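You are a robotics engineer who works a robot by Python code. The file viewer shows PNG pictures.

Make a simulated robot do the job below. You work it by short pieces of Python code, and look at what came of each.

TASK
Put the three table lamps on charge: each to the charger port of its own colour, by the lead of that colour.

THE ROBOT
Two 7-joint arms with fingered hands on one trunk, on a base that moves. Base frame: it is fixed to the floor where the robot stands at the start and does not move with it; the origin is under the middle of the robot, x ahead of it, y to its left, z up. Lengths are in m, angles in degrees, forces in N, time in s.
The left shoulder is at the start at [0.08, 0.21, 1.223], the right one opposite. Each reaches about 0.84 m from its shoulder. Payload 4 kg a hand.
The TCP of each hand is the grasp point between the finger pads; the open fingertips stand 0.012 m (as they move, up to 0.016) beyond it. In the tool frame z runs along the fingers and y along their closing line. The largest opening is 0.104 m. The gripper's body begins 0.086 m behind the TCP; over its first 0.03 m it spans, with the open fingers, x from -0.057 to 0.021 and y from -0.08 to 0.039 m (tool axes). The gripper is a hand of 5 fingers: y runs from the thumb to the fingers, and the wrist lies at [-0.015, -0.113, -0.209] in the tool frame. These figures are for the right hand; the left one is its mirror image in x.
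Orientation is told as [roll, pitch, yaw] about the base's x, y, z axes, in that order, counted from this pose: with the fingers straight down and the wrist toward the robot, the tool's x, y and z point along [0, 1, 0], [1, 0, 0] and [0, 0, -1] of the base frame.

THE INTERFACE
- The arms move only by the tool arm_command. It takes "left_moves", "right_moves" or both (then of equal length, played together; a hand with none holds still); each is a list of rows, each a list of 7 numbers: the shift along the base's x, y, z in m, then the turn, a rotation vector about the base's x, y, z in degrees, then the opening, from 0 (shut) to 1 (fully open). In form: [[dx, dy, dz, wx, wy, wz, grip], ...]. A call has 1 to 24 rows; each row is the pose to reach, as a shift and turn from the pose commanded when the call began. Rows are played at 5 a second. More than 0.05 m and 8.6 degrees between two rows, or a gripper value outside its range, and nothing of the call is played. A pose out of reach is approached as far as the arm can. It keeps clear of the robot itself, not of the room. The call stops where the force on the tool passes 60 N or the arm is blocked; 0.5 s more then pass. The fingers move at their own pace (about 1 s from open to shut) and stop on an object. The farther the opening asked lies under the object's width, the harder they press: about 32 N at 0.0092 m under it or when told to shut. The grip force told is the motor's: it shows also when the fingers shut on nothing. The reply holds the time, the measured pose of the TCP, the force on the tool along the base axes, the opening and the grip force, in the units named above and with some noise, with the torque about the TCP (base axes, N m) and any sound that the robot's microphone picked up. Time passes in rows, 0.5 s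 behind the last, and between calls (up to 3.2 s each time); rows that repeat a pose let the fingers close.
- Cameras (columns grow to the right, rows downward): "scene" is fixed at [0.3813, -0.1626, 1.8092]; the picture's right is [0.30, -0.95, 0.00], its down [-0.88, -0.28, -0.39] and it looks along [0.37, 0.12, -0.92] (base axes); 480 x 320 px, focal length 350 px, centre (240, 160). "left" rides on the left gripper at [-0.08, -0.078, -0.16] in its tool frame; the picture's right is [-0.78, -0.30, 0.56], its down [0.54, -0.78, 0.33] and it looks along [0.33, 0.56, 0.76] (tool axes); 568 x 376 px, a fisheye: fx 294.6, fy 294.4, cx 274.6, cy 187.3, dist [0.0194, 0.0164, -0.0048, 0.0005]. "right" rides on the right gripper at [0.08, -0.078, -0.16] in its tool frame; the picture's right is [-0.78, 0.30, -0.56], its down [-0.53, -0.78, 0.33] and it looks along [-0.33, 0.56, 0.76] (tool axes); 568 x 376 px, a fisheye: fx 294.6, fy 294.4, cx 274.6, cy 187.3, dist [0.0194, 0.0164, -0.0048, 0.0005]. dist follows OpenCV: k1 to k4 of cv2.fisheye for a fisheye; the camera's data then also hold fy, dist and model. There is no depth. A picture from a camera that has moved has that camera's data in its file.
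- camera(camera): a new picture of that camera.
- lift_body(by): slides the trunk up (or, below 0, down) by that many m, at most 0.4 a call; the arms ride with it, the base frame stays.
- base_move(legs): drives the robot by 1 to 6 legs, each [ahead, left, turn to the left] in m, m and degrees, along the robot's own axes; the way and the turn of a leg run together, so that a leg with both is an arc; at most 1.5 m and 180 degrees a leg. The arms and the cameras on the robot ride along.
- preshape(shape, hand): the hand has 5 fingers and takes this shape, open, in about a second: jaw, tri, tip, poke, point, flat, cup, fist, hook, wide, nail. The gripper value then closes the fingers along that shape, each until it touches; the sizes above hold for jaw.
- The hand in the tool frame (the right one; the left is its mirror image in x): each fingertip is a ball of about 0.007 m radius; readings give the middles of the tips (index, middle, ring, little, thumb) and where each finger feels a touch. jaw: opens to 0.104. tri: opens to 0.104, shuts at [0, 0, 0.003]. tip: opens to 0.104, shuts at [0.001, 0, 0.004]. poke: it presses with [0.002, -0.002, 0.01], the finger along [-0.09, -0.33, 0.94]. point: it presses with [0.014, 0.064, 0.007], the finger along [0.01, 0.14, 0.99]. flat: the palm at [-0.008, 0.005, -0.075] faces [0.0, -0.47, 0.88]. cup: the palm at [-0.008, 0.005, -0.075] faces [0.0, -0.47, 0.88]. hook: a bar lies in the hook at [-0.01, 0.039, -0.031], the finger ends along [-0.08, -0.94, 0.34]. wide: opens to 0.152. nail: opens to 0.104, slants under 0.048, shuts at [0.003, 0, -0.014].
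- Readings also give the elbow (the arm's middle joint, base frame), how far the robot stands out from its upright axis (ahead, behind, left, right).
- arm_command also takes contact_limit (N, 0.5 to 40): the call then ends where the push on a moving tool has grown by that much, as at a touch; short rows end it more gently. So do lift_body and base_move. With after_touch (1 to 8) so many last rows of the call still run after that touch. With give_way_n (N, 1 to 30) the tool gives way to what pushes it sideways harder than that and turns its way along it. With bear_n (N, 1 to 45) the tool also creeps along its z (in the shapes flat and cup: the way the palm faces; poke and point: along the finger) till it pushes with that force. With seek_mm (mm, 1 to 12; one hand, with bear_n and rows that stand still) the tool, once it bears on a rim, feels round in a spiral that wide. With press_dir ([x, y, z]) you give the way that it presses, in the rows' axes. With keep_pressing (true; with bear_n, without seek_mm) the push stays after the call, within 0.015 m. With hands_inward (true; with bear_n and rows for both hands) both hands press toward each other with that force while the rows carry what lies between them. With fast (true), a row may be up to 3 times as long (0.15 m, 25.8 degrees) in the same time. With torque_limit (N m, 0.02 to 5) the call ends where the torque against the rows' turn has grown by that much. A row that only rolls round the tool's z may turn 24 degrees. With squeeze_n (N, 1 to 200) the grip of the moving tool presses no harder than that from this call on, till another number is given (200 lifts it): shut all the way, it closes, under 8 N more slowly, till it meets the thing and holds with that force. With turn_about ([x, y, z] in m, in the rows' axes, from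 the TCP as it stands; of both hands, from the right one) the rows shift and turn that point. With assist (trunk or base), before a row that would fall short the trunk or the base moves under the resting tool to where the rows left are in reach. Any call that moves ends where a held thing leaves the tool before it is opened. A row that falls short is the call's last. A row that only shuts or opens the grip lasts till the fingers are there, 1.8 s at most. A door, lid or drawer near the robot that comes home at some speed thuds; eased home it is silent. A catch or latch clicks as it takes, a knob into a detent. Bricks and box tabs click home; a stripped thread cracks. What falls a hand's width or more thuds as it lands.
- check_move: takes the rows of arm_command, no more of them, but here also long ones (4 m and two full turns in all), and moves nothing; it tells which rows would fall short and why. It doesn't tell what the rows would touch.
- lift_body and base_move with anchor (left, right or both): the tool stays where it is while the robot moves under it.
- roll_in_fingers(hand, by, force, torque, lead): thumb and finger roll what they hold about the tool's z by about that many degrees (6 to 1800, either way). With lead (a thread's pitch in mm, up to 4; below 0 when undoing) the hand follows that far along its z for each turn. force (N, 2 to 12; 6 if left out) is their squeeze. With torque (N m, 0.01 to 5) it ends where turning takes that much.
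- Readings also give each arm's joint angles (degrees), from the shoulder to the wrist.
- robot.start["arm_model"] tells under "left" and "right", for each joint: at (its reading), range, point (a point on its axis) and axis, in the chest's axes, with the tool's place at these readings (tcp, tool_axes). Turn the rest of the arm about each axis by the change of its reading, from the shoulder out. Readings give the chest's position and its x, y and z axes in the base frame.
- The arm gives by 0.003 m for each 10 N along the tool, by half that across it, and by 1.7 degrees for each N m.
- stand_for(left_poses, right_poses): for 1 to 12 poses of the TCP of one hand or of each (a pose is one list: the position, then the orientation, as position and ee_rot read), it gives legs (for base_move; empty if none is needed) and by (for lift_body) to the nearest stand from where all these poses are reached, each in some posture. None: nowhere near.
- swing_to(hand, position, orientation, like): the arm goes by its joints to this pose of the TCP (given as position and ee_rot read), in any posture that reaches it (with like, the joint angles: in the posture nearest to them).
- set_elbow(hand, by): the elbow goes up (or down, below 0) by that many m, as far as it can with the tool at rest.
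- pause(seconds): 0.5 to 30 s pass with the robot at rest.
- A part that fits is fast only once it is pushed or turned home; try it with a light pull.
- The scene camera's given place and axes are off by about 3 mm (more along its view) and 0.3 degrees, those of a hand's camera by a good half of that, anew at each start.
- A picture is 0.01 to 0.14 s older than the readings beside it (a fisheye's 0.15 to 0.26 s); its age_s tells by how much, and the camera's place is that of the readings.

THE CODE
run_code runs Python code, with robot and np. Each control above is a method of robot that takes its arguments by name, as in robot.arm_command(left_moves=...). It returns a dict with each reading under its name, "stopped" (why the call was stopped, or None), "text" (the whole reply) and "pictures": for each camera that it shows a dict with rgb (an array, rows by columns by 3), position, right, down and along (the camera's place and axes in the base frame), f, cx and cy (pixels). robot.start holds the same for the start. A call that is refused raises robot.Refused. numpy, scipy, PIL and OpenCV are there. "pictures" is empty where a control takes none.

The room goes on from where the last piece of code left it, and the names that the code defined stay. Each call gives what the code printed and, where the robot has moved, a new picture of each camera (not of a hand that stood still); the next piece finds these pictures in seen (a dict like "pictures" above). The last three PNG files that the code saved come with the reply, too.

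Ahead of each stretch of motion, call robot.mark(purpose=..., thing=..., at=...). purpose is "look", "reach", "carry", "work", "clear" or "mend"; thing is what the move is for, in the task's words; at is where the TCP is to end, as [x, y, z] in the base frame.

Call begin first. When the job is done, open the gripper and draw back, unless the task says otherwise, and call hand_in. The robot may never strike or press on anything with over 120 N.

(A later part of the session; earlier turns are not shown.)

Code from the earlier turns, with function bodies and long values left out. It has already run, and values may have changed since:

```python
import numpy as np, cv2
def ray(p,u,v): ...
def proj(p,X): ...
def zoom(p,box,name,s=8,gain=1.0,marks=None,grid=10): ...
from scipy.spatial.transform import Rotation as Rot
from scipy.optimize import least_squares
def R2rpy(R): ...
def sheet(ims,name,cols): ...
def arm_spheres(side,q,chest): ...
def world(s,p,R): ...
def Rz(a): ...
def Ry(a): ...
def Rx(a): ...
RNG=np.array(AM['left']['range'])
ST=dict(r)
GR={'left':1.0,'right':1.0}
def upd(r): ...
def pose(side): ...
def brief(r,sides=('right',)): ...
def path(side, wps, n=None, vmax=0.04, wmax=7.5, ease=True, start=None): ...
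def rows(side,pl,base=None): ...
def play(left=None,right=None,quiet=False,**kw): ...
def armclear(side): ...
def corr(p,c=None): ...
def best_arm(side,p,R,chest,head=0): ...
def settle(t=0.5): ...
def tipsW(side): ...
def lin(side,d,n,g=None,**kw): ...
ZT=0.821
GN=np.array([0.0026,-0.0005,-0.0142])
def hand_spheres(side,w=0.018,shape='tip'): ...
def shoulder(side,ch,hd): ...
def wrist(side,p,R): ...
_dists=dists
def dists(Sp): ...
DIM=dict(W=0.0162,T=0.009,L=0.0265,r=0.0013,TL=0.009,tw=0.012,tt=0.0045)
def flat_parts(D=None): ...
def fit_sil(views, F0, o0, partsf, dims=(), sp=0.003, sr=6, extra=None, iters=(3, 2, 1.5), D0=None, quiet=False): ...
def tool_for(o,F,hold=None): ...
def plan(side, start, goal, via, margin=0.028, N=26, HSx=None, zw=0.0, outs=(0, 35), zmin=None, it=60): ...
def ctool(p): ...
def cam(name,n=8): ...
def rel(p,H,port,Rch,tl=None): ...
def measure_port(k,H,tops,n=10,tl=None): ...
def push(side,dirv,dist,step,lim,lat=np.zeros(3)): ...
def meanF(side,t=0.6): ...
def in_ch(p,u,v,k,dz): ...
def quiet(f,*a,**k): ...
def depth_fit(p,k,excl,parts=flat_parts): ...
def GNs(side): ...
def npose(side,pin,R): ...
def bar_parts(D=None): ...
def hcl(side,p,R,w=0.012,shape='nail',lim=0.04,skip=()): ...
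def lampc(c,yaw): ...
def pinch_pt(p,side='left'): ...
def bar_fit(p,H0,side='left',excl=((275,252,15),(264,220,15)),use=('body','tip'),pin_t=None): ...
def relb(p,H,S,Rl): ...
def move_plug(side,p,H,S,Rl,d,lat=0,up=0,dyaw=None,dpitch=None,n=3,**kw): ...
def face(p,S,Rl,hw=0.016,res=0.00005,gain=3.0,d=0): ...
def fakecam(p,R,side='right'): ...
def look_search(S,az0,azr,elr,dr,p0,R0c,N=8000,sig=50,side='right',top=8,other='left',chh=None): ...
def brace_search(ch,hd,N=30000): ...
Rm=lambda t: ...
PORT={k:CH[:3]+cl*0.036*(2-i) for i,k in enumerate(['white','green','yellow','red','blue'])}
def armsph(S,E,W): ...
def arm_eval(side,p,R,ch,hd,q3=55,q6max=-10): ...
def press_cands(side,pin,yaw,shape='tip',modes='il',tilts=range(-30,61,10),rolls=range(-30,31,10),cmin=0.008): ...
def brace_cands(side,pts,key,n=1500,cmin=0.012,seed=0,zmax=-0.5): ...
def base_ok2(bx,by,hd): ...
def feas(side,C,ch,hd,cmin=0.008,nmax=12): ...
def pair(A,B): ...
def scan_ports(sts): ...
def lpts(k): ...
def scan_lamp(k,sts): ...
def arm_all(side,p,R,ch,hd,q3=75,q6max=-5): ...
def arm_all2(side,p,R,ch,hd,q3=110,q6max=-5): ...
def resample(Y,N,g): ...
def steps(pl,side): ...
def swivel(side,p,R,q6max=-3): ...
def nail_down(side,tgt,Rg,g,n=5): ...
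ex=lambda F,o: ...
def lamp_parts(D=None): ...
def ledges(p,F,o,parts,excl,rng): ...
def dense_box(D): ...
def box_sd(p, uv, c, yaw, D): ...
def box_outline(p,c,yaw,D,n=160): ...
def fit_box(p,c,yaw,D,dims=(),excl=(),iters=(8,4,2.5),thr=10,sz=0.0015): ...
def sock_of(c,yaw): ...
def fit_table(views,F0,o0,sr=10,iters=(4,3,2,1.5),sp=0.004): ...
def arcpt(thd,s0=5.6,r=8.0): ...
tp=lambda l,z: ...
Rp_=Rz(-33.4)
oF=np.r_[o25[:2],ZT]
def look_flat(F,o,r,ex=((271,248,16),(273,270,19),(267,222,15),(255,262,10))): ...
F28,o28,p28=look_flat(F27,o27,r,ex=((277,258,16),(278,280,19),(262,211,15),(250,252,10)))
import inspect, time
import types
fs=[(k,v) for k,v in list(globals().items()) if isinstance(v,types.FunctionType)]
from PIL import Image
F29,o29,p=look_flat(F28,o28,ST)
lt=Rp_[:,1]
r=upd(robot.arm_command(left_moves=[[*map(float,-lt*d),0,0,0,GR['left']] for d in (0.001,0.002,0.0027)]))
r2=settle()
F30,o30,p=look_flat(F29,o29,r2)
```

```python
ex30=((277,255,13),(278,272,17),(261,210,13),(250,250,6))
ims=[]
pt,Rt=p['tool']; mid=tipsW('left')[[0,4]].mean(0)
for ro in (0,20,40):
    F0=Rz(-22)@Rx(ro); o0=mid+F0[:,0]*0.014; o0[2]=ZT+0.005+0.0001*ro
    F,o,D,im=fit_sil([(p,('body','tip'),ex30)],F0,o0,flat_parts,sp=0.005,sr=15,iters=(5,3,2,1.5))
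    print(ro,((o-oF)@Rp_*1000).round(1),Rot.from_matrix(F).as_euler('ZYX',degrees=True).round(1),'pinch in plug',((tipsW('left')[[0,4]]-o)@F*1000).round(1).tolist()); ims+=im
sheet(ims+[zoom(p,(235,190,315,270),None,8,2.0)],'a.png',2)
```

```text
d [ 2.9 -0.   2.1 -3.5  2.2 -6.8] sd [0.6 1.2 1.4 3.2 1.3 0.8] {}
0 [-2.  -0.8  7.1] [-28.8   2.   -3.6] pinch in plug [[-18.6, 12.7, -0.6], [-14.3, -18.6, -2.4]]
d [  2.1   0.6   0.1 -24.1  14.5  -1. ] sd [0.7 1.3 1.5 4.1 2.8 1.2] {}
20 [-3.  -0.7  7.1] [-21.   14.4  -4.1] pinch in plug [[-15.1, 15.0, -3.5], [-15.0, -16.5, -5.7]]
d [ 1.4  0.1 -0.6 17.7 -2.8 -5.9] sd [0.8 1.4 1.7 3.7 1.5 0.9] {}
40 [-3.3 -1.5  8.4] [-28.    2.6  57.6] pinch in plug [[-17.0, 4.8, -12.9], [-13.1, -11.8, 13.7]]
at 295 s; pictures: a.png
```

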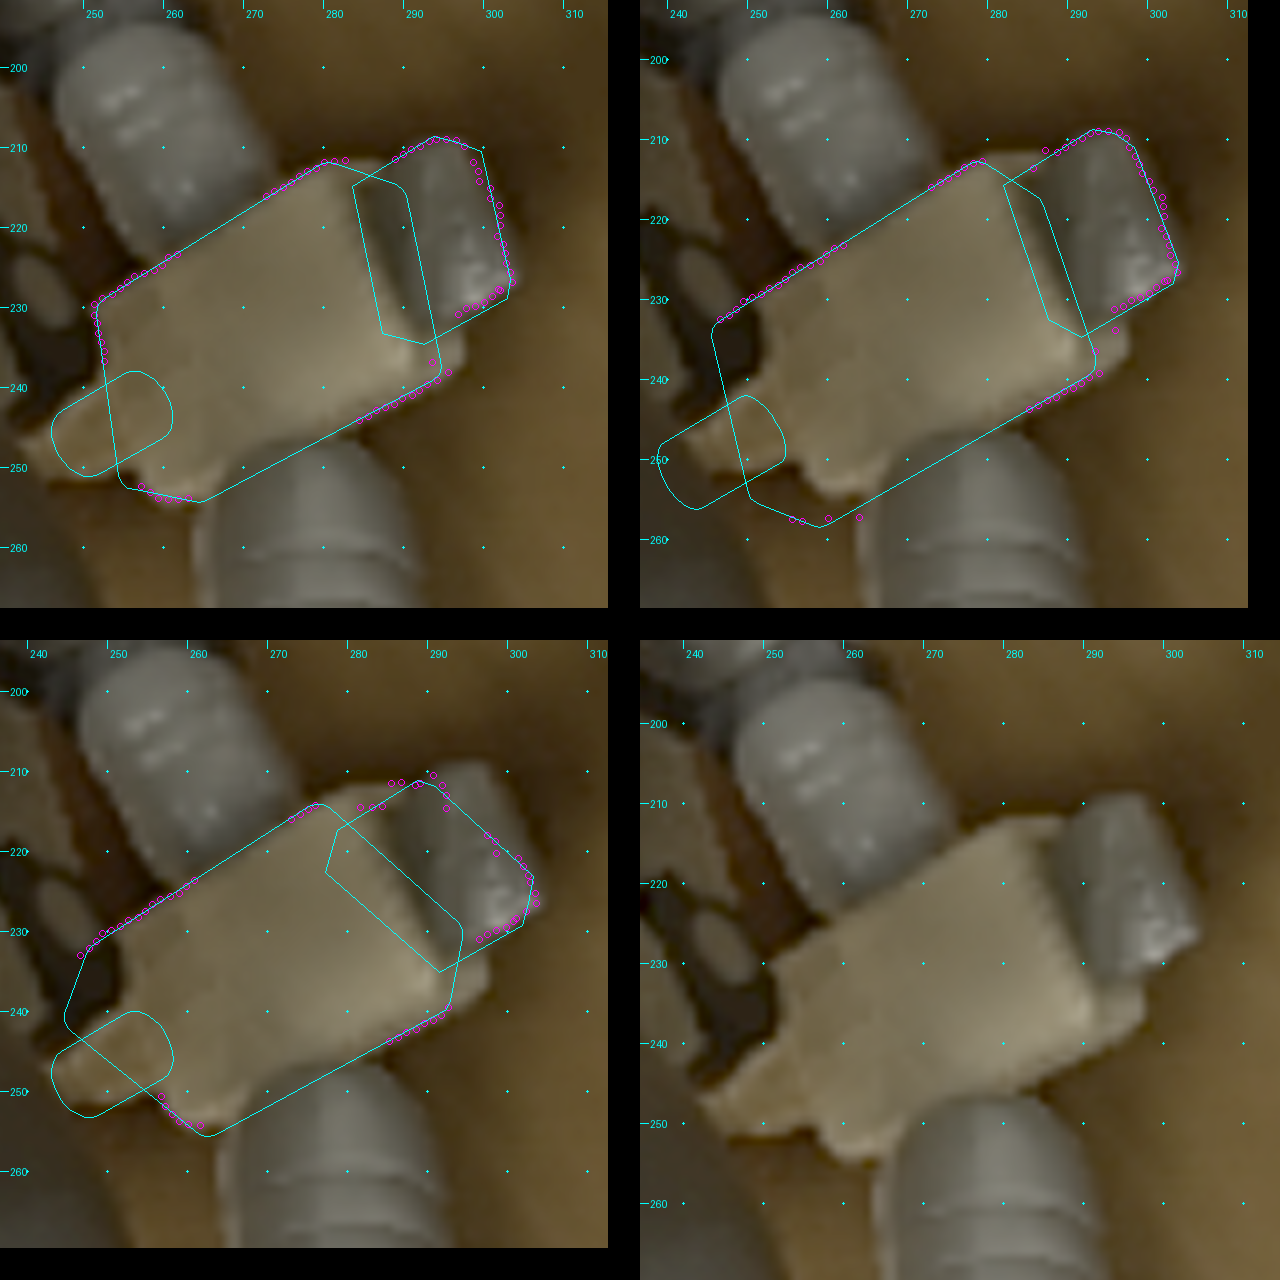

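```python
pc=corr(p); W_,T_,L_=DIM['W']/2-0.0004,DIM['T']/2-0.0004,DIM['L']
Xs=np.array([[0,W_,T_],[0,-W_,T_],[0,-W_,-T_],[-L_,W_,T_],[-L_,-W_,-T_],[-L_,-W_,T_],[0.0093,0.0055,0.0017],[0.0093,-0.0055,-0.0012]])
uv=np.array([[281.5,211.6],[290.7,236.7],[297.7,237],[250.7,229.9],[262,254.5],[256,251.4],[296,208.5],[304.5,226.8]])
def f(x):
    F=Rz(x[3])@Ry(x[4])@Rx(x[5]); o=oF+Rp_@x[:3]*1e-3
    return np.r_[(proj(pc,Xs@F.T+o)-uv).ravel()]
for ro in (0,30):
    s=least_squares(f,[-2,0,7,-25,0,ro]); print(s.x.round(1),np.sqrt(np.diag(np.linalg.inv(s.jac.T@s.jac))).round(1),s.fun.round(1))
x=s.x; F=Rz(x[3])@Ry(x[4])@Rx(x[5]); o=oF+Rp_@x[:3]*1e-3
print(((tipsW('left')[[0,4]]-o)@F*1000).round(1).tolist()); print(((Xs@F.T+o)[:,2]-ZT).round(4))
print(r2['left_touch'],r2['left_fingertips'],r2['left_mean force'])
```

```text
[ -6.7   2.    0.5 -27.    9.5   4.7] [2.8 1.5 3.2 1.4 2.4 2.9] [ 0.3  0.6 -1.5 -1.3 -1.  -0.1 -1.2  0.4  1.6 -1.2 -0.5  1.1  1.3  0.9
  0.9 -0.3]
[ -6.7   2.    0.5 -27.    9.5   4.7] [2.8 1.5 3.2 1.4 2.4 2.9] [ 0.3  0.6 -1.5 -1.3 -1.  -0.1 -1.2  0.4  1.6 -1.2 -0.5  1.1  1.3  0.9
  0.9 -0.3]
[[-14.6, 10.1, 2.7], [-11.3, -21.2, 5.9]]
[ 0.0053  0.0041 -0.0043  0.0098  0.0001  0.0085  0.0011 -0.0026]
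[[-0.0053, 0.0093, -0.0097], None, None, None, [-0.0059, -0.0112, -0.0147]] [[-0.0027, 0.0137, -0.0137], [0.0095, -0.0037, -0.05], [0.024, -0.0075, -0.0578], [0.0378, -0.0075, -0.0644], [-0.0031, -0.0179, -0.0144]] [0.52, -0.32, 1.1]
at 295 s; pictures: none, as the robot has not moved
```

```python
r=upd(robot.arm_command(left_moves=[[0,0,0,0,0,0,0]]*3,squeeze_n=5,bear_n=2,press_dir=[0,0,-1])); GR['left']=0
brief(r,('left',)); r2=settle(); print(r2['left_fingertips'],r2.get('left_touch'))
p=cam('left',16); pt,Rt=p['tool']; mid=tipsW('left')[[0,4]].mean(0)
F0=Rz(-22); o0=mid+F0[:,0]*0.015
F,o,D,im=fit_sil([(p,('body','tip'),ex30)],F0,o0,flat_parts,sp=0.003,sr=10,iters=(5,3,2,1.5))
print(((o-oF)@Rp_*1000).round(1),Rot.from_matrix(F).as_euler('ZYX',degrees=True).round(1),'pinch in plug',((tipsW('left')[[0,4]]-o)@F*1000).round(1).tolist())
sheet(im+[zoom(p,(235,190,315,270),None,8,2.0)],'a.png',2)
```

```text
stopped: None t 295.6
  left [0.7845, 0.2637, 0.8147] [12.8, -1.0, 68.1] F [0.5, 0.7, 1.6] T [0.02, -0.02, -0.03] w 0.0149 gf 3.0 
   q [44.0, 14.6, -6.4, 43.0, -46.8, -53.0, 78.2] E [0.5119, 0.0752, 1.1642]
  # left_mean force: [0.9, 0.55, 1.7]
  # left_touch: [[-0.0031, 0.0088, -0.01], -, -, -, [-0.003, -0.0093, -0.0169]]
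  # right_mean force: [0.18, 0.09, -0.09]
  # left joints allow a turn about the tool's z of: [40.0, -30.0]
[[-0.0027, 0.0137, -0.0137], [0.0094, -0.0033, -0.0533], [0.0251, -0.0065, -0.0604], [0.0353, -0.0061, -0.0673], [-0.003, -0.0145, -0.0153]] [[-0.0046, 0.009, -0.0099], None, None, None, [-0.0031, -0.0086, -0.0166]]
d [ 1.8 -1.   0.5  3.2  2.6 -6.2] sd [0.6 1.1 1.3 3.5 1.5 0.9] {}
[-1.9 -0.4  7.6] [-28.2   2.8   3.1] pinch in plug [[-18.8, 12.2, -2.6], [-15.1, -15.6, 0.1]]
at 296 s; pictures: scene, a.png
```

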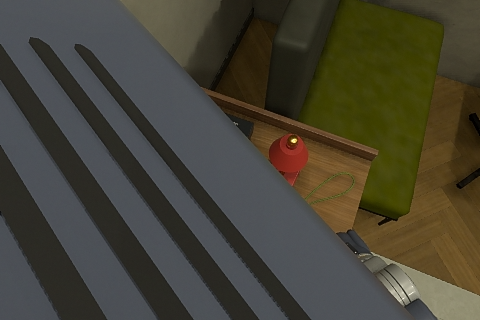

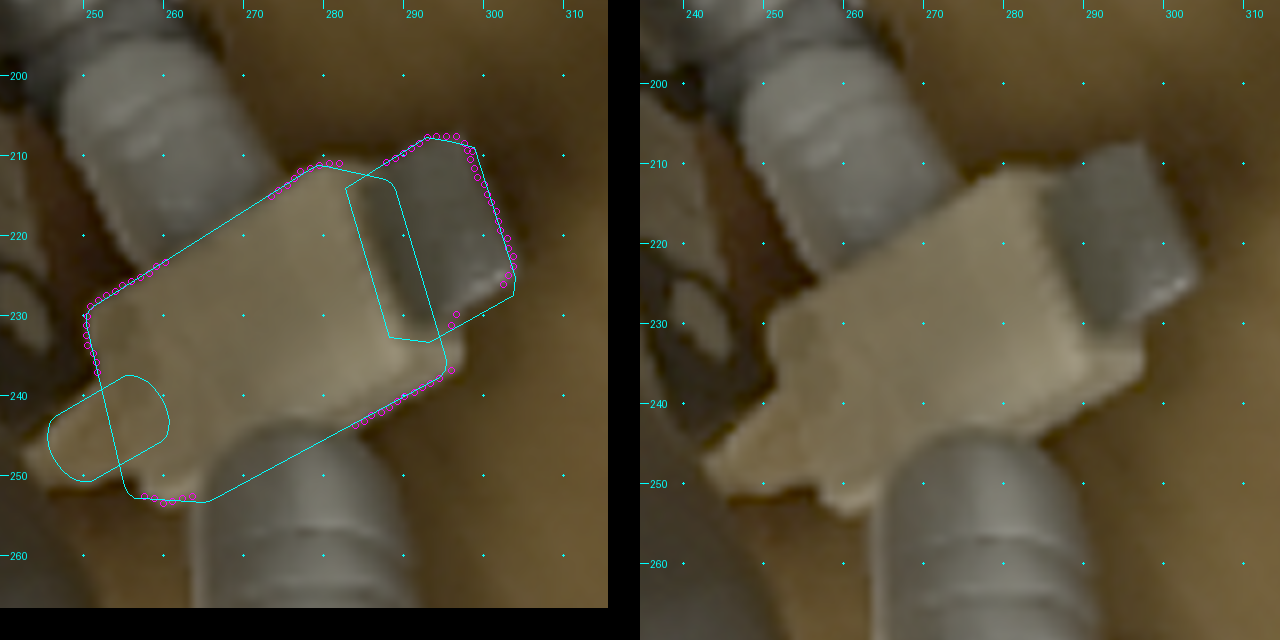

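```python
HW=(Rt.T@F,Rt.T@(o-pt)); print(HW)
p0,R0=pose('left'); ch=np.array(ST['chest position']); hd=ST['robot x, y, heading'][2]
armclear('left')
for dz in (0,0.01,0.025,0.05,0.08,0.11):
    print(dz,hcl('left',p0+[0,0,dz],R0,0.015,lim=0.05),arm_all2('left',p0+[0,0,dz],R0,ch,hd))
Fp=Rz(-3.9)
for d in (0.03,0.012,0.006,0.0):
    pp,RR=tool_for(PORT['white']-Fp[:,0]*d,Fp,HW); print(d,pp.round(4),R2rpy(RR).round(1),hcl('left',pp,RR,0.015,lim=0.05))
pp,RR=tool_for(PORT['white']-Fp[:,0]*0.004,Fp,HW)
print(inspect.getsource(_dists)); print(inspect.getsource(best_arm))
```

```text
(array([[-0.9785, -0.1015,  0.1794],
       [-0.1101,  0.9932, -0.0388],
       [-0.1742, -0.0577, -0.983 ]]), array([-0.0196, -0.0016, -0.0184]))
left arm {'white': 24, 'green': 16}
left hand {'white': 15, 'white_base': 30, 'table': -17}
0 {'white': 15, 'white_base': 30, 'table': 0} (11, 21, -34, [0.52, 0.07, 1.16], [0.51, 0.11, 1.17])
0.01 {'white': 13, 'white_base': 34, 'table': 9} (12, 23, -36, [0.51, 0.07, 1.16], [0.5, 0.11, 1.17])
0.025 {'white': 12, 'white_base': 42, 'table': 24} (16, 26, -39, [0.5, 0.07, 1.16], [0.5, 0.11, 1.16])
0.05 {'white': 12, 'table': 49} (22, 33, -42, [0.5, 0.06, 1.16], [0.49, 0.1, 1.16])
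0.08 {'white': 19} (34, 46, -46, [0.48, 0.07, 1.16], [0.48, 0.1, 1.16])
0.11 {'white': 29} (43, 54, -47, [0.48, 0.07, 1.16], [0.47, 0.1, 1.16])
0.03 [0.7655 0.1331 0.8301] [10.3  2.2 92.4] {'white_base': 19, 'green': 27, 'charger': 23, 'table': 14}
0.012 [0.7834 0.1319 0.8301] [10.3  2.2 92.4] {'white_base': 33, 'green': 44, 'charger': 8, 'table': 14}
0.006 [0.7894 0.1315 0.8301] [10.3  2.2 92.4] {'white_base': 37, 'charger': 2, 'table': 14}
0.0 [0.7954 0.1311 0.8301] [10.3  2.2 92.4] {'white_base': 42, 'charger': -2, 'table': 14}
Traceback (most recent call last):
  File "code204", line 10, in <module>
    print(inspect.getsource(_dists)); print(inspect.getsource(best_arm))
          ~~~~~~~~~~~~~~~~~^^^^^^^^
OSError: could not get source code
at 296 s; pictures: none, as the robot has not moved
```

```python
def chest_of(bx,by,h=0.237): return np.array([bx,by,1.2225+h])
def hold_tilt(H,dt):
    # turn the plug in the pinch about the closing line
    c=GNs('left'); Q=Ry(dt); return (Q@H[0],c+Q@(H[1]-c))
P10=tool_for(PORT['white']-Fp[:,0]*0.02,Fp,HW); P0=tool_for(PORT['white'],Fp,HW)
for dt in (-10,-5,5,10):
    pp,RR=tool_for(PORT['white'],Fp,hold_tilt(HW,dt)); print(dt,R2rpy(RR).round(1),hcl('left',pp,RR,0.015,lim=0.05))
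res=[]
t0=time.time()
for bx in (0.2,0.24,0.28,0.32,0.36):
  for by in (-0.22,-0.16,-0.10,-0.04,0.02,0.08):
    if not base_ok2(bx,by,0): continue
    for hd_ in (-90,-75,-60,-45,-30):
        a=arm_all2('left',*P0,chest_of(bx,by),hd_)
        if a is None: continue
        b=arm_all2('left',*P10,chest_of(bx,by),hd_)
        if b is None: continue
        res.append((min(a[0],b[0]),min(a[1],b[1]),bx,by,hd_,a[2:]))
res.sort(key=lambda x:-x[0])
for x in res[:25]: print(x)
print(time.time()-t0)
```

```text
-10 [20.3  2.2 92.4] {'charger': -8, 'table': 14}
-5 [15.3  2.2 92.4] {'white_base': 46, 'charger': -5, 'table': 14}
5 [ 5.3  2.2 92.4] {'white_base': 38, 'green': 42, 'charger': 0, 'table': 14}
10 [ 0.3  2.2 92.4] {'white_base': 34, 'green': 29, 'charger': 2, 'table': 14}
(51, 52, 0.28, -0.1, -90, (108, [0.65, -0.16, 1.21], [0.71, -0.15, 1.26]))
(50, 51, 0.32, -0.1, -90, (109, [0.64, -0.17, 1.18], [0.74, -0.18, 1.25]))
(31, 49, 0.36, -0.04, -90, (74, [0.6, -0.13, 1.16], [0.62, -0.16, 1.17]))
(28, 51, 0.32, -0.04, -90, (66, [0.59, -0.12, 1.16], [0.62, -0.16, 1.18]))
(26, 52, 0.24, -0.04, -90, (106, [0.6, -0.1, 1.2], [0.67, -0.12, 1.26]))
(26, 52, 0.28, -0.04, -90, (106, [0.59, -0.11, 1.18], [0.69, -0.16, 1.24]))
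(26, 50, 0.32, -0.1, -75, (62, [0.58, -0.1, 1.16], [0.62, -0.15, 1.17]))
(20, 52, 0.28, -0.1, -75, (108, [0.57, -0.08, 1.17], [0.71, -0.17, 1.24]))
(16, 52, 0.24, -0.16, -60, (108, [0.58, -0.07, 1.19], [0.68, -0.13, 1.26]))
(16, 52, 0.24, -0.1, -75, (109, [0.58, -0.07, 1.19], [0.68, -0.13, 1.26]))
(13, 52, 0.36, 0.08, -30, (-102, [0.6, 0.18, 1.17], [0.73, 0.24, 1.23]))
(10, 52, 0.32, 0.08, -30, (-105, [0.59, 0.16, 1.18], [0.71, 0.21, 1.25]))
(9, 9, 0.36, -0.04, -75, (108, [0.56, -0.07, 1.16], [0.63, -0.16, 1.18]))
(8, 37, 0.36, 0.02, -90, (104, [0.56, -0.06, 1.16], [0.63, -0.16, 1.18]))
(7, 52, 0.32, -0.1, -60, (94, [0.56, -0.06, 1.16], [0.63, -0.15, 1.19]))
(7, 52, 0.32, -0.04, -75, (96, [0.56, -0.06, 1.16], [0.63, -0.15, 1.19]))
(7, 43, 0.36, 0.08, -45, (-109, [0.58, 0.16, 1.16], [0.72, 0.25, 1.22]))
(6, 52, 0.28, -0.1, -60, (107, [0.56, -0.04, 1.16], [0.68, -0.15, 1.23]))
(6, 52, 0.28, 0.02, -90, (106, [0.56, -0.05, 1.17], [0.67, -0.15, 1.24]))
(6, 52, 0.32, 0.02, -90, (96, [0.56, -0.06, 1.16], [0.64, -0.15, 1.2]))
(4, 52, 0.24, -0.16, -45, (106, [0.57, -0.04, 1.19], [0.66, -0.11, 1.25]))
(4, 52, 0.24, 0.02, -90, (106, [0.56, -0.04, 1.18], [0.66, -0.12, 1.25]))
(2, 52, 0.28, -0.04, -75, (108, [0.56, -0.04, 1.16], [0.68, -0.15, 1.23]))
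(1, 52, 0.24, -0.04, -75, (108, [0.56, -0.03, 1.18], [0.67, -0.13, 1.25]))
(1, 52, 0.32, 0.08, -45, (-106, [0.58, 0.15, 1.16], [0.71, 0.23, 1.23]))
1.9938979148864746
at 296 s; pictures: none, as the robot has not moved
```

```python
Sp=world(hand_spheres('left',0.015,'nail'),*P0); d=dists(Sp)['charger']; i=np.argsort(d)[:6]; print(i,(d[i]*1000).round(1),Sp[i].round(3))
def sw(side,p,R,ch,hd,q6max=-3,q3m=125,step=2):
    if np.linalg.norm(wrist(side,p,R)-shoulder(side,ch,hd))>0.585: return 'far'
    r=best_arm(side,p,R,ch,hd)
    if r is None: return None
    Q,E,c,lim=r; m=(Q[:,5]<q6max)&(Q[:,1]>-12)&(np.abs(Q[:,2])<q3m)&(lim>3); i=np.where(m)[0]; i=i[np.argsort(Q[i,2])][::step]
    return ' '.join('%d:%d/%d'%(Q[j,2],c[j]*1000,lim[j]) for j in i)
PG=tool_for(PORT['green'],Fp,HW)
for bx,by in ((0.32,0.02),(0.32,0.08),(0.36,0.02),(0.36,0.08),(0.28,0.08)):
    for hd_ in (-40,-25,-10,5):
        print((bx,by,hd_),base_ok2(bx,by,0),'W',sw('left',*P0,chest_of(bx,by),hd_),'\n          G',sw('left',*PG,chest_of(bx,by),hd_))
print(RNG)
```

```text
[18 17 20 19 15 16] [-3.  -0.   1.4  3.4  3.5  3.5] [[0.808 0.089 0.879 0.011]
 [0.806 0.091 0.867 0.01 ]
 [0.81  0.087 0.891 0.014]
 [0.81  0.087 0.891 0.012]
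 [0.803 0.094 0.856 0.008]
 [0.803 0.094 0.856 0.008]]
(0.32, 0.02, -40) True W -123:71/20 -116:71/23 -109:67/26 -101:53/29 -93:43/28 -84:38/26 -73:33/26 -60:23/25 -43:12/26 -21:0/27 4:-9/29 29:-17/31 50:-19/34 65:-14/37 77:-5/41 87:5/45 96:17/47 104:30/42 112:41/34 119:51/27 
          G -122:75/18 -114:69/20 -107:62/23 -98:54/26 -90:45/27 -80:35/25 -69:23/24 -55:11/24 -39:0/25 -18:-9/25 4:-16/27 26:-17/29 45:-12/32 61:-3/35 73:6/38 84:18/42 93:30/44 102:42/44 109:52/37 117:61/29 124:69/22
(0.32, 0.02, -25) True W -121:71/25 -113:71/26 -104:67/28 -95:62/30 -86:56/31 -76:50/30 -65:43/28 -53:36/28 -39:29/28 -25:20/28 -9:11/29 6:3/30 21:-2/32 36:-6/32 50:-6/32 62:-3/32 73:2/32 84:10/32 93:19/32 102:28/32 111:37/32 119:45/27 
          G -123:71/23 -115:67/25 -106:62/26 -97:57/27 -87:52/27 -77:45/27 -67:37/27 -55:28/27 -43:20/27 -30:12/27 -16:5/27 -2:0/27 12:-3/27 26:-4/27 39:-2/27 51:1/27 63:7/27 74:15/27 84:23/27 94:31/27 103:39/27 112:47/27 121:54/25
(0.32, 0.02, -10) True W far 
          G far
(0.32, 0.02, 5) True W far 
          G far
(0.32, 0.08, -40) True W -121:71/18 -113:71/19 -105:71/21 -97:59/24 -88:46/27 -78:36/26 -67:30/25 -53:31/24 -38:30/24 -20:22/25 0:13/26 19:3/28 37:-4/30 53:-8/33 66:-8/36 77:-3/39 87:4/40 96:13/40 105:24/40 113:35/33 121:45/25 
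          G -123:76/17 -115:75/18 -106:70/19 -98:64/21 -88:58/23 -79:51/26 -68:43/25 -55:34/24 -42:25/24 -26:15/24 -10:6/25 7:-1/26 24:-6/28 39:-8/30 53:-6/32 66:0/35 77:7/35 87:16/35 96:26/35 105:36/35 113:46/33 121:55/25
(0.32, 0.08, -25) True W -123:71/20 -114:71/20 -105:69/20 -95:66/20 -85:62/20 -75:58/20 -65:54/20 -54:49/20 -42:45/20 -30:40/20 -17:35/20 -5:29/20 7:23/20 20:18/20 33:14/20 45:12/20 56:12/20 67:14/20 78:17/20 88:22/20 97:27/20 107:34/20 116:40/20 
          G far
(0.32, 0.08, -10) True W far 
          G far
(0.32, 0.08, 5) True W far 
          G far
(0.36, 0.02, -40) True W -122:71/16 -116:67/20 -110:50/24 -103:36/25 -96:28/24 -88:28/23 -78:26/23 -62:16/24 -30:3/26 22:-9/28 58:-18/31 76:-20/34 87:-15/38 95:-4/42 102:9/44 109:23/37 115:37/31 121:48/25 
          G -122:76/12 -116:74/15 -109:65/18 -102:55/22 -95:43/24 -86:35/22 -75:24/22 -60:10/22 -37:-2/23 0:-12/24 35:-19/27 60:-18/29 75:-9/33 86:1/36 95:15/40 102:28/44 109:42/37 116:54/30 122:63/24
(0.36, 0.02, -25) True W -121:71/17 -114:71/19 -106:71/22 -98:56/24 -89:43/27 -80:33/25 -68:29/24 -55:32/24 -38:26/24 -19:18/25 3:7/26 24:-2/28 43:-9/31 59:-12/34 71:-9/37 82:-2/40 92:6/43 100:17/43 108:29/38 116:40/30 123:50/23 
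          G -123:76/16 -115:75/17 -107:70/19 -99:63/21 -90:56/24 -80:49/26 -69:40/25 -57:31/24 -42:20/23 -26:10/24 -7:0/25 11:-6/26 29:-11/28 45:-11/30 59:-6/33 71:1/36 82:11/39 92:21/39 101:32/39 109:43/37 117:52/29
(0.36, 0.02, -10) True W -124:71/22 -115:70/23 -106:68/23 -97:64/23 -87:60/23 -77:55/23 -66:50/23 -55:45/23 -43:40/23 -31:34/23 -18:27/23 -4:20/23 8:14/23 22:9/23 35:6/23 47:5/23 59:6/23 70:9/23 80:14/23 90:20/23 100:27/23 109:34/23 118:41/23 
          G far
(0.36, 0.02, 5) True W far 
          G far
(0.36, 0.08, -40) True W -124:71/10 -118:71/12 -111:71/15 -103:60/18 -96:43/22 -87:29/23 -77:19/22 -64:17/21 -46:24/21 -21:23/22 8:15/24 36:4/26 57:-5/29 71:-10/32 83:-10/36 92:-4/40 100:5/44 108:17/38 115:30/31 121:42/25 
          G -122:76/9 -114:76/11 -107:76/13 -99:69/16 -90:56/19 -81:42/22 -69:33/22 -56:31/21 -39:24/21 -17:14/21 6:3/23 29:-5/24 48:-11/27 63:-11/30 75:-5/33 86:3/36 95:13/40 103:25/43 111:37/35 118:49/28
(0.36, 0.08, -25) True W -122:71/17 -114:71/17 -106:71/19 -97:71/21 -88:58/23 -78:46/25 -67:36/25 -55:30/24 -41:28/24 -26:31/24 -10:31/25 6:24/26 22:17/27 37:10/29 51:5/31 64:3/34 75:4/34 85:9/34 95:15/34 104:24/34 112:33/34 120:42/26 
          G -124:76/18 -115:76/18 -106:73/19 -97:68/20 -88:63/21 -78:58/23 -67:53/25 -56:47/26 -43:40/26 -30:33/25 -17:25/25 -2:18/26 11:11/26 25:6/26 38:4/26 51:3/26 63:6/26 73:10/26 84:17/26 93:24/26 103:32/26 112:40/26 120:48/26
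(0.36, 0.08, -10) True W far 
          G far
(0.36, 0.08, 5) True W far 
          G far
(0.28, 0.08, -40) True W -121:71/25 -113:70/27 -104:67/28 -95:62/28 -85:57/28 -75:51/28 -64:46/28 -52:39/28 -40:33/28 -26:25/28 -12:17/28 2:9/28 17:3/28 31:0/28 44:-2/28 57:0/28 68:3/28 79:9/28 89:16/28 98:24/28 107:33/28 116:41/28 124:48/22 
          G -124:69/22 -115:66/22 -106:62/22 -96:57/22 -87:52/22 -77:46/22 -66:39/22 -55:32/22 -43:24/22 -31:17/22 -18:11/22 -5:6/22 7:2/22 21:0/22 33:0/22 46:3/22 57:7/22 68:13/22 79:19/22 89:26/22 98:34/22 108:41/22 117:48/22
(0.28, 0.08, -25) True W far 
          G far
(0.28, 0.08, -10) True W far 
          G far
(0.28, 0.08, 5) True W far 
          G far
[[-107.  107.]
 [ -66.  124.]
 [-147.  147.]
 [   2.  147.]
 [-164.  164.]
 [-115.  115.]
 [-172.  172.]]
at 296 s; pictures: none, as the robot has not moved
```

```python
def clr_q3(side,p,R,ch,hd,q3s=(-30,-6,15)):
    if np.linalg.norm(wrist(side,p,R)-shoulder(side,ch,hd))>0.585: return None
    r=best_arm(side,p,R,ch,hd)
    if r is None: return None
    Q,E,c,lim=r; m=(Q[:,5]<-3)&(Q[:,1]>-25)&(np.abs(Q[:,2])<100); 
    if not m.any(): return None
    Q=Q[m];c=c[m]; i=np.argsort(Q[:,2]); return [int(np.interp(q,Q[i,2],c[i])*1000) for q in q3s]
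from scipy.spatial.transform import Slerp
Ppre=tool_for(PORT['white']-Fp[:,0]*0.03,Fp,HW)
sl=Slerp([0,1],Rot.from_matrix([R0,Ppre[1]]))
b0=np.array([0.303,-0.1035,-24.5]); b1=np.array([0.355,0.075,-25])
for z in (0.845,0.87,0.90):
    print('z',z)
    for sh in (0,0.25,0.5,0.75,1):
        pp=p0*(1-sh)+Ppre[0]*sh; pp[2]=z; RR=sl(sh).as_matrix()
        o_=[]
        for sb in (0,0.25,0.5,0.75,1):
            b=b0*(1-sb)+b1*sb; o_.append(clr_q3('left',pp,RR,chest_of(b[0],b[1]),b[2]))
        print(' ',sh,o_,hcl('left',pp,RR,0.015,lim=0.04))
```

```text
z 0.845
  0 [[27, 21, 15], [23, 26, 27], [14, 17, 19], [3, 5, 6], [-8, -6, -4]] {'white': 11, 'table': 29}
  0.25 [[11, 4, -2], [19, 14, 10], [29, 25, 22], [19, 23, 25], [3, 8, 12]] {'white': 24, 'white_base': 38, 'charger': 39, 'table': 29}
  0.5 [[-3, -11, -18], [6, 1, -3], [16, 11, 8], [27, 23, 19], [13, 21, 27]] {'white': 33, 'white_base': 34, 'charger': 32, 'table': 29}
  0.75 [[-17, -25, -29], [-5, -13, -19], [7, 2, -4], [17, 12, 8], [21, 22, 18]] {'white_base': 30, 'green': 33, 'charger': 31, 'table': 29}
  1 [[-25, -27, -25], [-16, -23, -27], [-2, -10, -17], [12, 4, -3], [23, 15, 9]] {'white_base': 27, 'green': 27, 'charger': 30, 'table': 29}
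z 0.87
  0 [[35, 27, 21], [31, 34, 35], [24, 26, 27], [13, 14, 15], [-2, -1, 0]] {'white': 13}
  0.25 [[18, 10, 4], [27, 23, 19], [37, 34, 32], [27, 31, 33], [10, 13, 16]] {'white': 15}
  0.5 [[2, -3, -8], [12, 7, 3], [24, 20, 16], [34, 31, 29], [19, 25, 31]] {'white': 19, 'charger': 39}
  0.75 [[-8, -13, -15], [1, -4, -8], [12, 7, 3], [26, 20, 15], [26, 31, 27]] {'white': 26, 'charger': 37}
  1 [[-13, -14, -13], [-7, -12, -14], [4, -2, -7], [17, 10, 4], [29, 22, 16]] {'white': 36, 'green': 31, 'charger': 37}
z 0.9
  0 [[42, 35, 30], [44, 46, 44], [35, 36, 37], [25, 24, 23], [12, 10, 10]] {'white': 21}
  0.25 [[26, 20, 16], [35, 31, 28], [46, 44, 42], [37, 39, 40], [20, 23, 25]] {'white': 14}
  0.5 [[13, 9, 6], [21, 17, 15], [32, 29, 26], [44, 42, 39], [28, 34, 38]] {'white': 7}
  0.75 [[6, 3, 1], [12, 9, 6], [22, 18, 15], [34, 29, 25], [34, 39, 36]] {'white': 9}
  1 [[3, 2, 3], [7, 3, 2], [16, 11, 7], [27, 21, 17], [38, 32, 26]] {'white': 20}
at 296 s; pictures: none, as the robot has not moved
```

```python
q3s=(-90,-70,-45,-6)
def hp(sh,z):
    pp=p0*(1-sh)+Ppre[0]*sh; pp[2]=z; return pp,sl(sh).as_matrix()
PSq=[hp(0,0.88),hp(0.5,0.865),hp(0.85,0.845),Ppre,P0]
print('now',[clr_q3('left',*hp(0,z),ch,hd,q3s) for z in (0.815,0.84,0.88)], sw('left',*hp(0,0.88),ch,hd))
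out=[]
for bx in (0.28,0.32,0.36):
  for by in (-0.02,0.01,0.04,0.07):
    for hd_ in (-40,-30,-20,-10):
        c=[clr_q3('left',*P,chest_of(bx,by),hd_,q3s) for P in PSq]
        if any(x is None for x in c): continue
        out.append((np.min(c,0).tolist(),bx,by,hd_,c))
for j in range(4):
    out.sort(key=lambda x:-x[0][j])
    for x in out[:4]: print(q3s[j],x[:4],[c[j] for c in x[4]])
```

```text
now [[2, 10, 18, 12], [11, 17, 25, 18], [22, 33, 39, 29]] -123:31/23 -116:24/21 -110:20/18 -103:18/16 -96:19/14 -88:23/13 -78:28/15 -65:35/20 -44:39/32 -12:31/51 26:20/55 53:11/58 70:4/60 82:3/60 91:6/55 99:13/47 106:23/40 112:34/34 119:46/27
-90 ([25, 12, 1, -9], 0.32, 0.04, -40) [35, 32, 25, 27, 41]
-90 ([25, 14, 2, -10], 0.36, -0.02, -20) [40, 25, 26, 29, 45]
-90 ([18, 1, -15, -29], 0.28, -0.02, -40) [32, 38, 24, 18, 42]
-90 ([18, 7, -5, -20], 0.32, -0.02, -30) [18, 33, 27, 23, 48]
-70 ([11, 23, 10, -1], 0.36, 0.01, -20) [24, 25, 24, 23, 35]
-70 ([13, 22, 10, 0], 0.32, 0.07, -40) [28, 30, 24, 22, 31]
-70 ([13, 20, 10, 1], 0.36, 0.04, -30) [41, 30, 23, 20, 24]
-70 ([12, 16, 4, -10], 0.32, 0.01, -30) [22, 34, 22, 16, 40]
-45 ([3, 10, 16, 7], 0.36, 0.07, -30) [16, 23, 22, 18, 24]
-45 ([1, 11, 11, -1], 0.32, 0.04, -30) [15, 32, 19, 11, 32]
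-45 ([-2, 5, 11, -3], 0.28, 0.07, -40) [13, 33, 19, 11, 33]
-45 ([-1, 3, 11, -4], 0.32, 0.01, -20) [11, 33, 20, 12, 33]
-6 ([3, 10, 16, 7], 0.36, 0.07, -30) [8, 29, 16, 7, 23]
-6 ([6, 6, 7, 5], 0.36, 0.04, -20) [8, 34, 14, 5, 21]
-6 ([-6, 0, 5, 5], 0.32, 0.07, -30) [9, 32, 14, 5, 21]
-6 ([-4, -7, -2, 5], 0.36, 0.04, -10) [5, 32, 17, 9, 28]
at 296 s; pictures: none, as the robot has not moved
```

```python
robot.mark(purpose='carry',thing='white lead, flat plug',at=[0.79,0.255,0.845])
r=lin('left',[0.002,-0.004,0.028],4,squeeze_n=9); brief(r,('left',)); r2=settle()
p=cam('left',16); pt,Rt=p['tool']
F,o,D,im=fit_sil([(p,('body','tip'),ex30)],Rt@HW[0],pt+Rt@HW[1],flat_parts,sp=0.002,sr=8,iters=(5,3,2,1.5))
print(o,Rot.from_matrix(F).as_euler('ZYX',degrees=True).round(1),'pinch in plug',((tipsW('left')[[0,4]]-o)@F*1000).round(1).tolist(),r2.get('left_touch'),r2['left_fingertips'])
sheet(im+[zoom(p,(235,190,315,270),None,8,2.0)],'a.png',2)
```

```text
stopped: None t 297.3
  left [0.7859, 0.2592, 0.8406] [12.8, -1.0, 68.0] F [-0.5, -0.3, -0.6] T [-0.03, 0.02, -0.01] w 0.0119 gf 4.1 
   q [43.5, 11.9, -5.9, 51.9, -44.1, -57.5, 73.0] E [0.4993, 0.0719, 1.1608]
  # left_touch: [[-0.0032, 0.0085, -0.0119], -, -, -, [-0.0031, -0.0087, -0.0164]]
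  # left joints allow a turn about the tool's z of: [130.0, -50.0]
d [ 0.7 -0.8 -0.   0.4 -2.3  0.9] sd [0.5 0.9 1.  2.3 1.1 0.7] {}
[0.8083 0.2488 0.8559] [-27.4   0.5   3.3] pinch in plug [[-20.1, 12.5, -3.8], [-16.8, -14.8, -0.1]] [[-0.0037, 0.0082, -0.0115], None, None, None, [-0.003, -0.0083, -0.016]] [[-0.0028, 0.0132, -0.0126], [0.0096, -0.0029, -0.0551], [0.0242, -0.0049, -0.0635], [0.0357, -0.0072, -0.0682], [-0.003, -0.0145, -0.0153]]
at 298 s; pictures: scene, left, a.png
```

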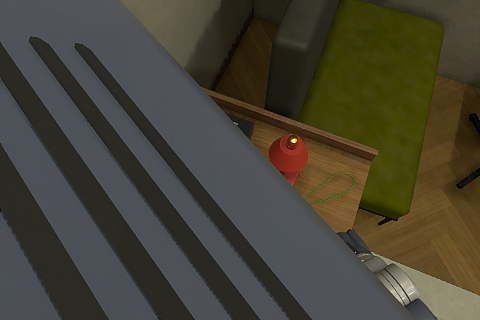

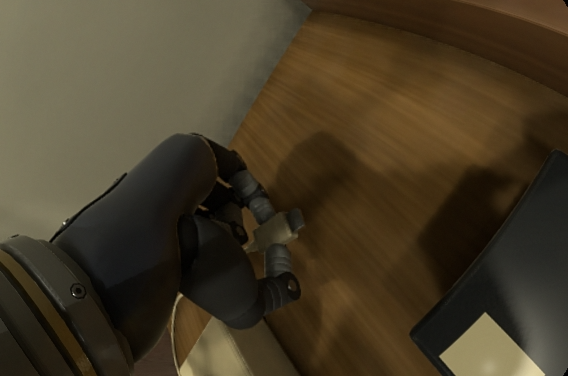

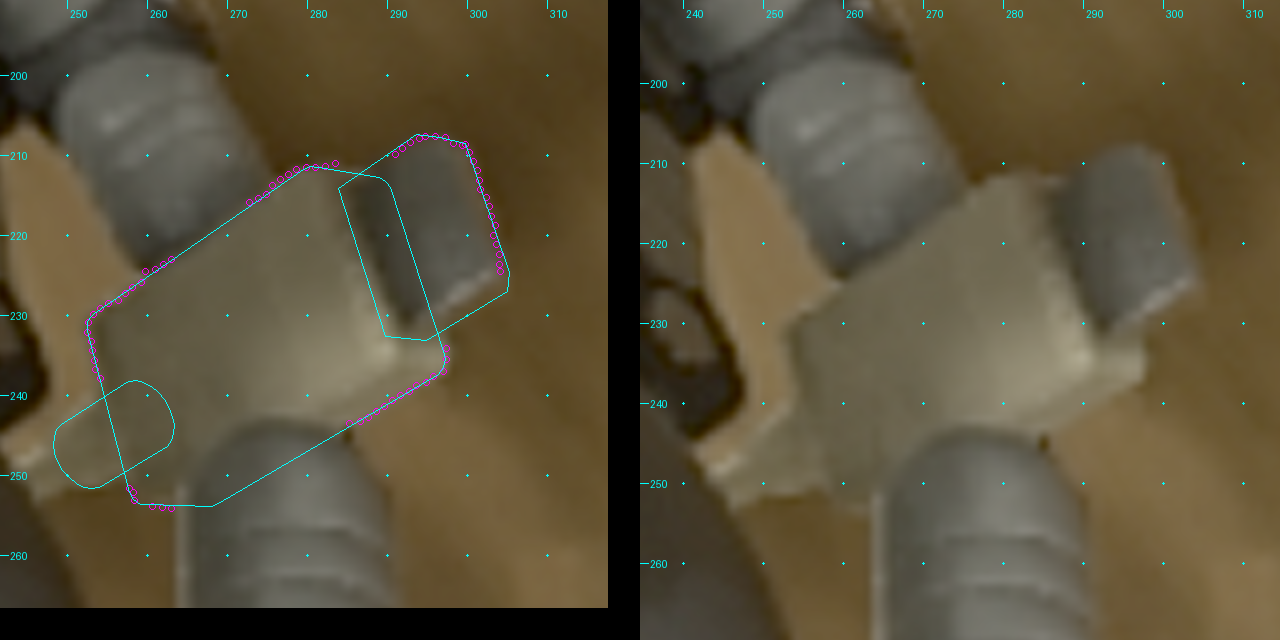

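```python
from scipy.ndimage import gaussian_filter, distance_transform_edt, binary_dilation
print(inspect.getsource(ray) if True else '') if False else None
def sd_rbox(P,c,h,r):
    q=np.abs(P-c)-(np.array(h)-r); return np.linalg.norm(np.maximum(q,0),axis=-1)+np.minimum(q.max(-1),0)-r
def flat_sdf(D):
    return [lambda P:sd_rbox(P,np.array([-D['L']/2,0,0]),[D['L']/2,D['W']/2,D['T']/2],D['r']),
            lambda P:sd_rbox(P,np.array([D['TL']/2-0.002,0,0]),[D['TL']/2+0.002,D['tw']/2,D['tt']/2],D.get('tr',0.001))]
def cast(O,Dn,fs,t0):
    # returns per part: closest approach (signed-ish), hit distance, normal
    out=[]
    for f in fs:
        t=np.full(len(Dn),t0-0.03); dm=np.full(len(Dn),1.0); tm=t.copy()
        for i in range(26):
            d=f(O+Dn*t[:,None]); m=d<dm; dm=np.where(m,d,dm); tm=np.where(m,t,tm); t=t+np.maximum(d,0)+np.where(d>1e-5,2e-5,0)
        P=O+Dn*tm[:,None]; e=1e-4; n=np.stack([f(P+e*v)-f(P-e*v) for v in np.eye(3)],1); n/=np.linalg.norm(n,axis=1,keepdims=True)+1e-12
        out.append((dm,tm,n,P))
    return out
pc=corr(p); print(type(ray(pc,280,230)),ray(pc,280,230),pc['position'])
pW=p
```

```text
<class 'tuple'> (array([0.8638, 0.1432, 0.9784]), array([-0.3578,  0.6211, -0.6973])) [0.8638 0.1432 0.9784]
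at 298 s; pictures: none, as the robot has not moved
```

```python
def synth_fit(p,F0,o0,excl,D0=None,dims=(),extra=None,sp=0.004,sr=15,half=40,ss=2,rounds=2,sdf=flat_sdf,bk=(0.9,0.5),mask=None,show=True):
    D0=dict(D0 or DIM); D0.setdefault('tr',0.001); pc=corr(p); u0,v0=proj(pc,o0-F0[:,0]*0.008)[0]; u0,v0=int(u0)-half,int(v0)-half; n=2*half
    img=p['rgb'][v0:v0+n,u0:u0+n].astype(float)
    gs=np.arange(-3,n+4,4.0); Dg=np.array([[ray(pc,u0+a,v0+b)[1] for a in gs] for b in gs]); O=np.array(pc['position'])
    from scipy.interpolate import RectBivariateSpline as RB
    g=(np.arange(n*ss)+0.5)/ss-0.5; Dn=np.stack([RB(gs,gs,Dg[...,k])(g,g) for k in range(3)],-1).reshape(-1,3); Dn/=np.linalg.norm(Dn,axis=1,keepdims=True)
    yy,xx=np.mgrid[:n,:n]; ok=np.ones((n,n),bool)
    for a,b,r_ in excl: ok&=np.hypot(xx+u0-a,yy+v0-b)>r_
    if mask is not None: ok&=mask(xx+u0,yy+v0)
    def unp(x):
        D=dict(D0)
        for i,k in enumerate(dims): D[k]=D0[k]+x[8+i]*1e-3
        return F0@Rot.from_rotvec(x[3:6],degrees=True).as_matrix(),o0+F0@x[:3]*1e-3,D
    def rend(x,sel=None):
        F,o,D=unp(x); t0=np.linalg.norm(o-F[:,0]*0.008-O); de=t0/294/ss
        idx=np.arange(len(Dn)) if sel is None else sel
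        fs=[(lambda P,f=f:f(P)+de/2) for f in sdf(D)]
        (d1,t1,n1,P1),(d2,t2,n2,P2)=cast((O-o)@F,Dn[idx]@F,fs,t0)
        c1=np.clip(1-d1/de,0,1);c2=np.clip(1-d2/de,0,1); fr=np.clip(0.5+(t1-t2)/0.0008,0,1)
        w2=c2*(fr+(1-fr)*(1-c1)); w1=c1*((1-fr)+fr*(1-c2))
        def B(nn,P,body):
            b=[np.ones(len(nn)),nn[:,0],nn[:,1],nn[:,2]]
            if body: b+=[nn[:,0]*nn[:,2],nn[:,1]*nn[:,2],nn[:,2]**2,P[:,0]*50,P[:,1]*100,P[:,0]*P[:,1]*5000,(P[:,0]*50)**2]
            else: b+=[nn[:,1]*nn[:,2],P[:,0]*100,P[:,1]*100]
            return np.stack(b,1)
        A=np.zeros((len(Dn),19)); A[idx]=np.c_[B(n1,P1,1)*w1[:,None],B(n2,P2,0)*w2[:,None],w1+w2]
        return A.reshape(n,ss,n,ss,-1).mean((1,3))
    def K(a,x):
        s=abs(bk[0]+x[6]*0.1); b=gaussian_filter(a,(s,s,0),mode='nearest'); return b+(bk[1]+x[7]*0.1)*(b-gaussian_filter(b,(1.3,1.3,0),mode='nearest'))
    x=np.zeros(8+len(dims))
    for it in range(rounds):
        cov=rend(x)[...,-1]>0.3; dout=distance_transform_edt(~cov); m=3.5 if it<rounds-1 else 2.5
        src=(dout>m)&ok; ii=distance_transform_edt(~src,return_indices=True)[1]; bg=gaussian_filter(img[ii[0],ii[1]],(1,1,0))
        reg=(dout<=m)&ok; sel=np.where(np.kron(dout<=m+2,np.ones((ss,ss),bool)).ravel())[0]
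        wt=np.where(distance_transform_edt(cov)>3,1.0,1.0)[reg][:,None]
        def model(x):
            A=rend(x,sel); b=K(bg*(1-A[...,-1:]),x); Ab=K(A[...,:-1],x); M=Ab[reg]; c=np.linalg.solve(M.T@M+0.01*np.eye(M.shape[1]),M.T@(img-b)[reg]); return b+Ab@c
        def f(x):
            e=((model(x)-img)[reg]*wt).ravel()/4; e=np.sign(e)*np.sqrt(np.log1p(e*e))*0.3; F,o,D=unp(x)
            return np.r_[e,x[:3]*1e-3/sp,x[3:6]/sr,x[6:8]/3,x[8:]/0.7,[] if extra is None else extra(F,o)]
        st=np.r_[[0.06]*3,[0.4]*3,0.3,0.3,[0.06]*len(dims)]
        def jac(x):
            f0=f(x); return np.stack([(f(x+s*d)-f0)/s for s,d in zip(st,np.eye(len(x)))],1)
        s=least_squares(f,x,jac=jac,x_scale=st*10,max_nfev=9); x=s.x
    F,o,D=unp(x); sd=np.sqrt(np.diag(np.linalg.inv(s.jac.T@s.jac)))
    print('d',x.round(1),'sd',sd.round(1),'cost %.1f'%s.cost,{k:round(D[k]*1000,1) for k in dims})
    mo=np.where(reg[...,None],model(x),img); ims=[Image.fromarray(np.clip(a*2,0,255).astype('uint8')).resize((480,480),Image.BICUBIC) for a in (img,mo,(img-mo)*2+64)]
    return F,o,D,ims
def thumbmask(u,v): return ~((np.hypot(u-277,v-256)<15.5)|((v>256)&(np.abs(u-277)<17)))
def contact_prior(p,side='left',s=0.001):
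    pt,Rt=p['tool']; T=np.array(p['tips'])[[0,4]]@Rt.T+pt
    def ex(F,o):
        q=(T-o)@F; return np.r_[q[:,1].mean()/0.0006,q[:,2].mean()/s]
    return ex
pW['tips']=r2['left_fingertips']; t0=time.time()
F1,o1,D1,im=synth_fit(pW,F@Rx(4),o-[0,0,0.001],((249,246,9),),mask=thumbmask,extra=contact_prior(pW,s=0.0015),dims=('W','T','L','TL','tw','tt','r','tr'),rounds=3)
print(time.time()-t0,Rot.from_matrix(F1).as_euler('ZYX',degrees=True).round(1),((tipsW('left')[[0,4]]-o1)@F1*1000).round(1).tolist()); sheet(im,'a.png',3)
```

```text
d [ 0.3  0.1  0.9 -0.7  2.5  1.1  0.3  1.6  0.1  0.  -0.2 -0.5  0.5 -0.6
  0.1  0.5] sd [0.2 0.1 0.3 1.1 1.1 0.6 1.1 2.5 0.3 0.4 0.5 0.2 0.2 0.3 0.3 0.3] cost 109.9 {'W': np.float64(16.5), 'T': np.float64(9.3), 'L': np.float64(26.8), 'TL': np.float64(8.8), 'tw': np.float64(12.5), 'tt': np.float64(3.9), 'r': np.float64(1.4), 'tr': np.float64(1.5)}
46.66647028923035 [-26.    2.8   6.7] [[-20.0, 12.7, -5.3], [-17.4, -14.5, 0.1]]
at 298 s; pictures: a.png
```

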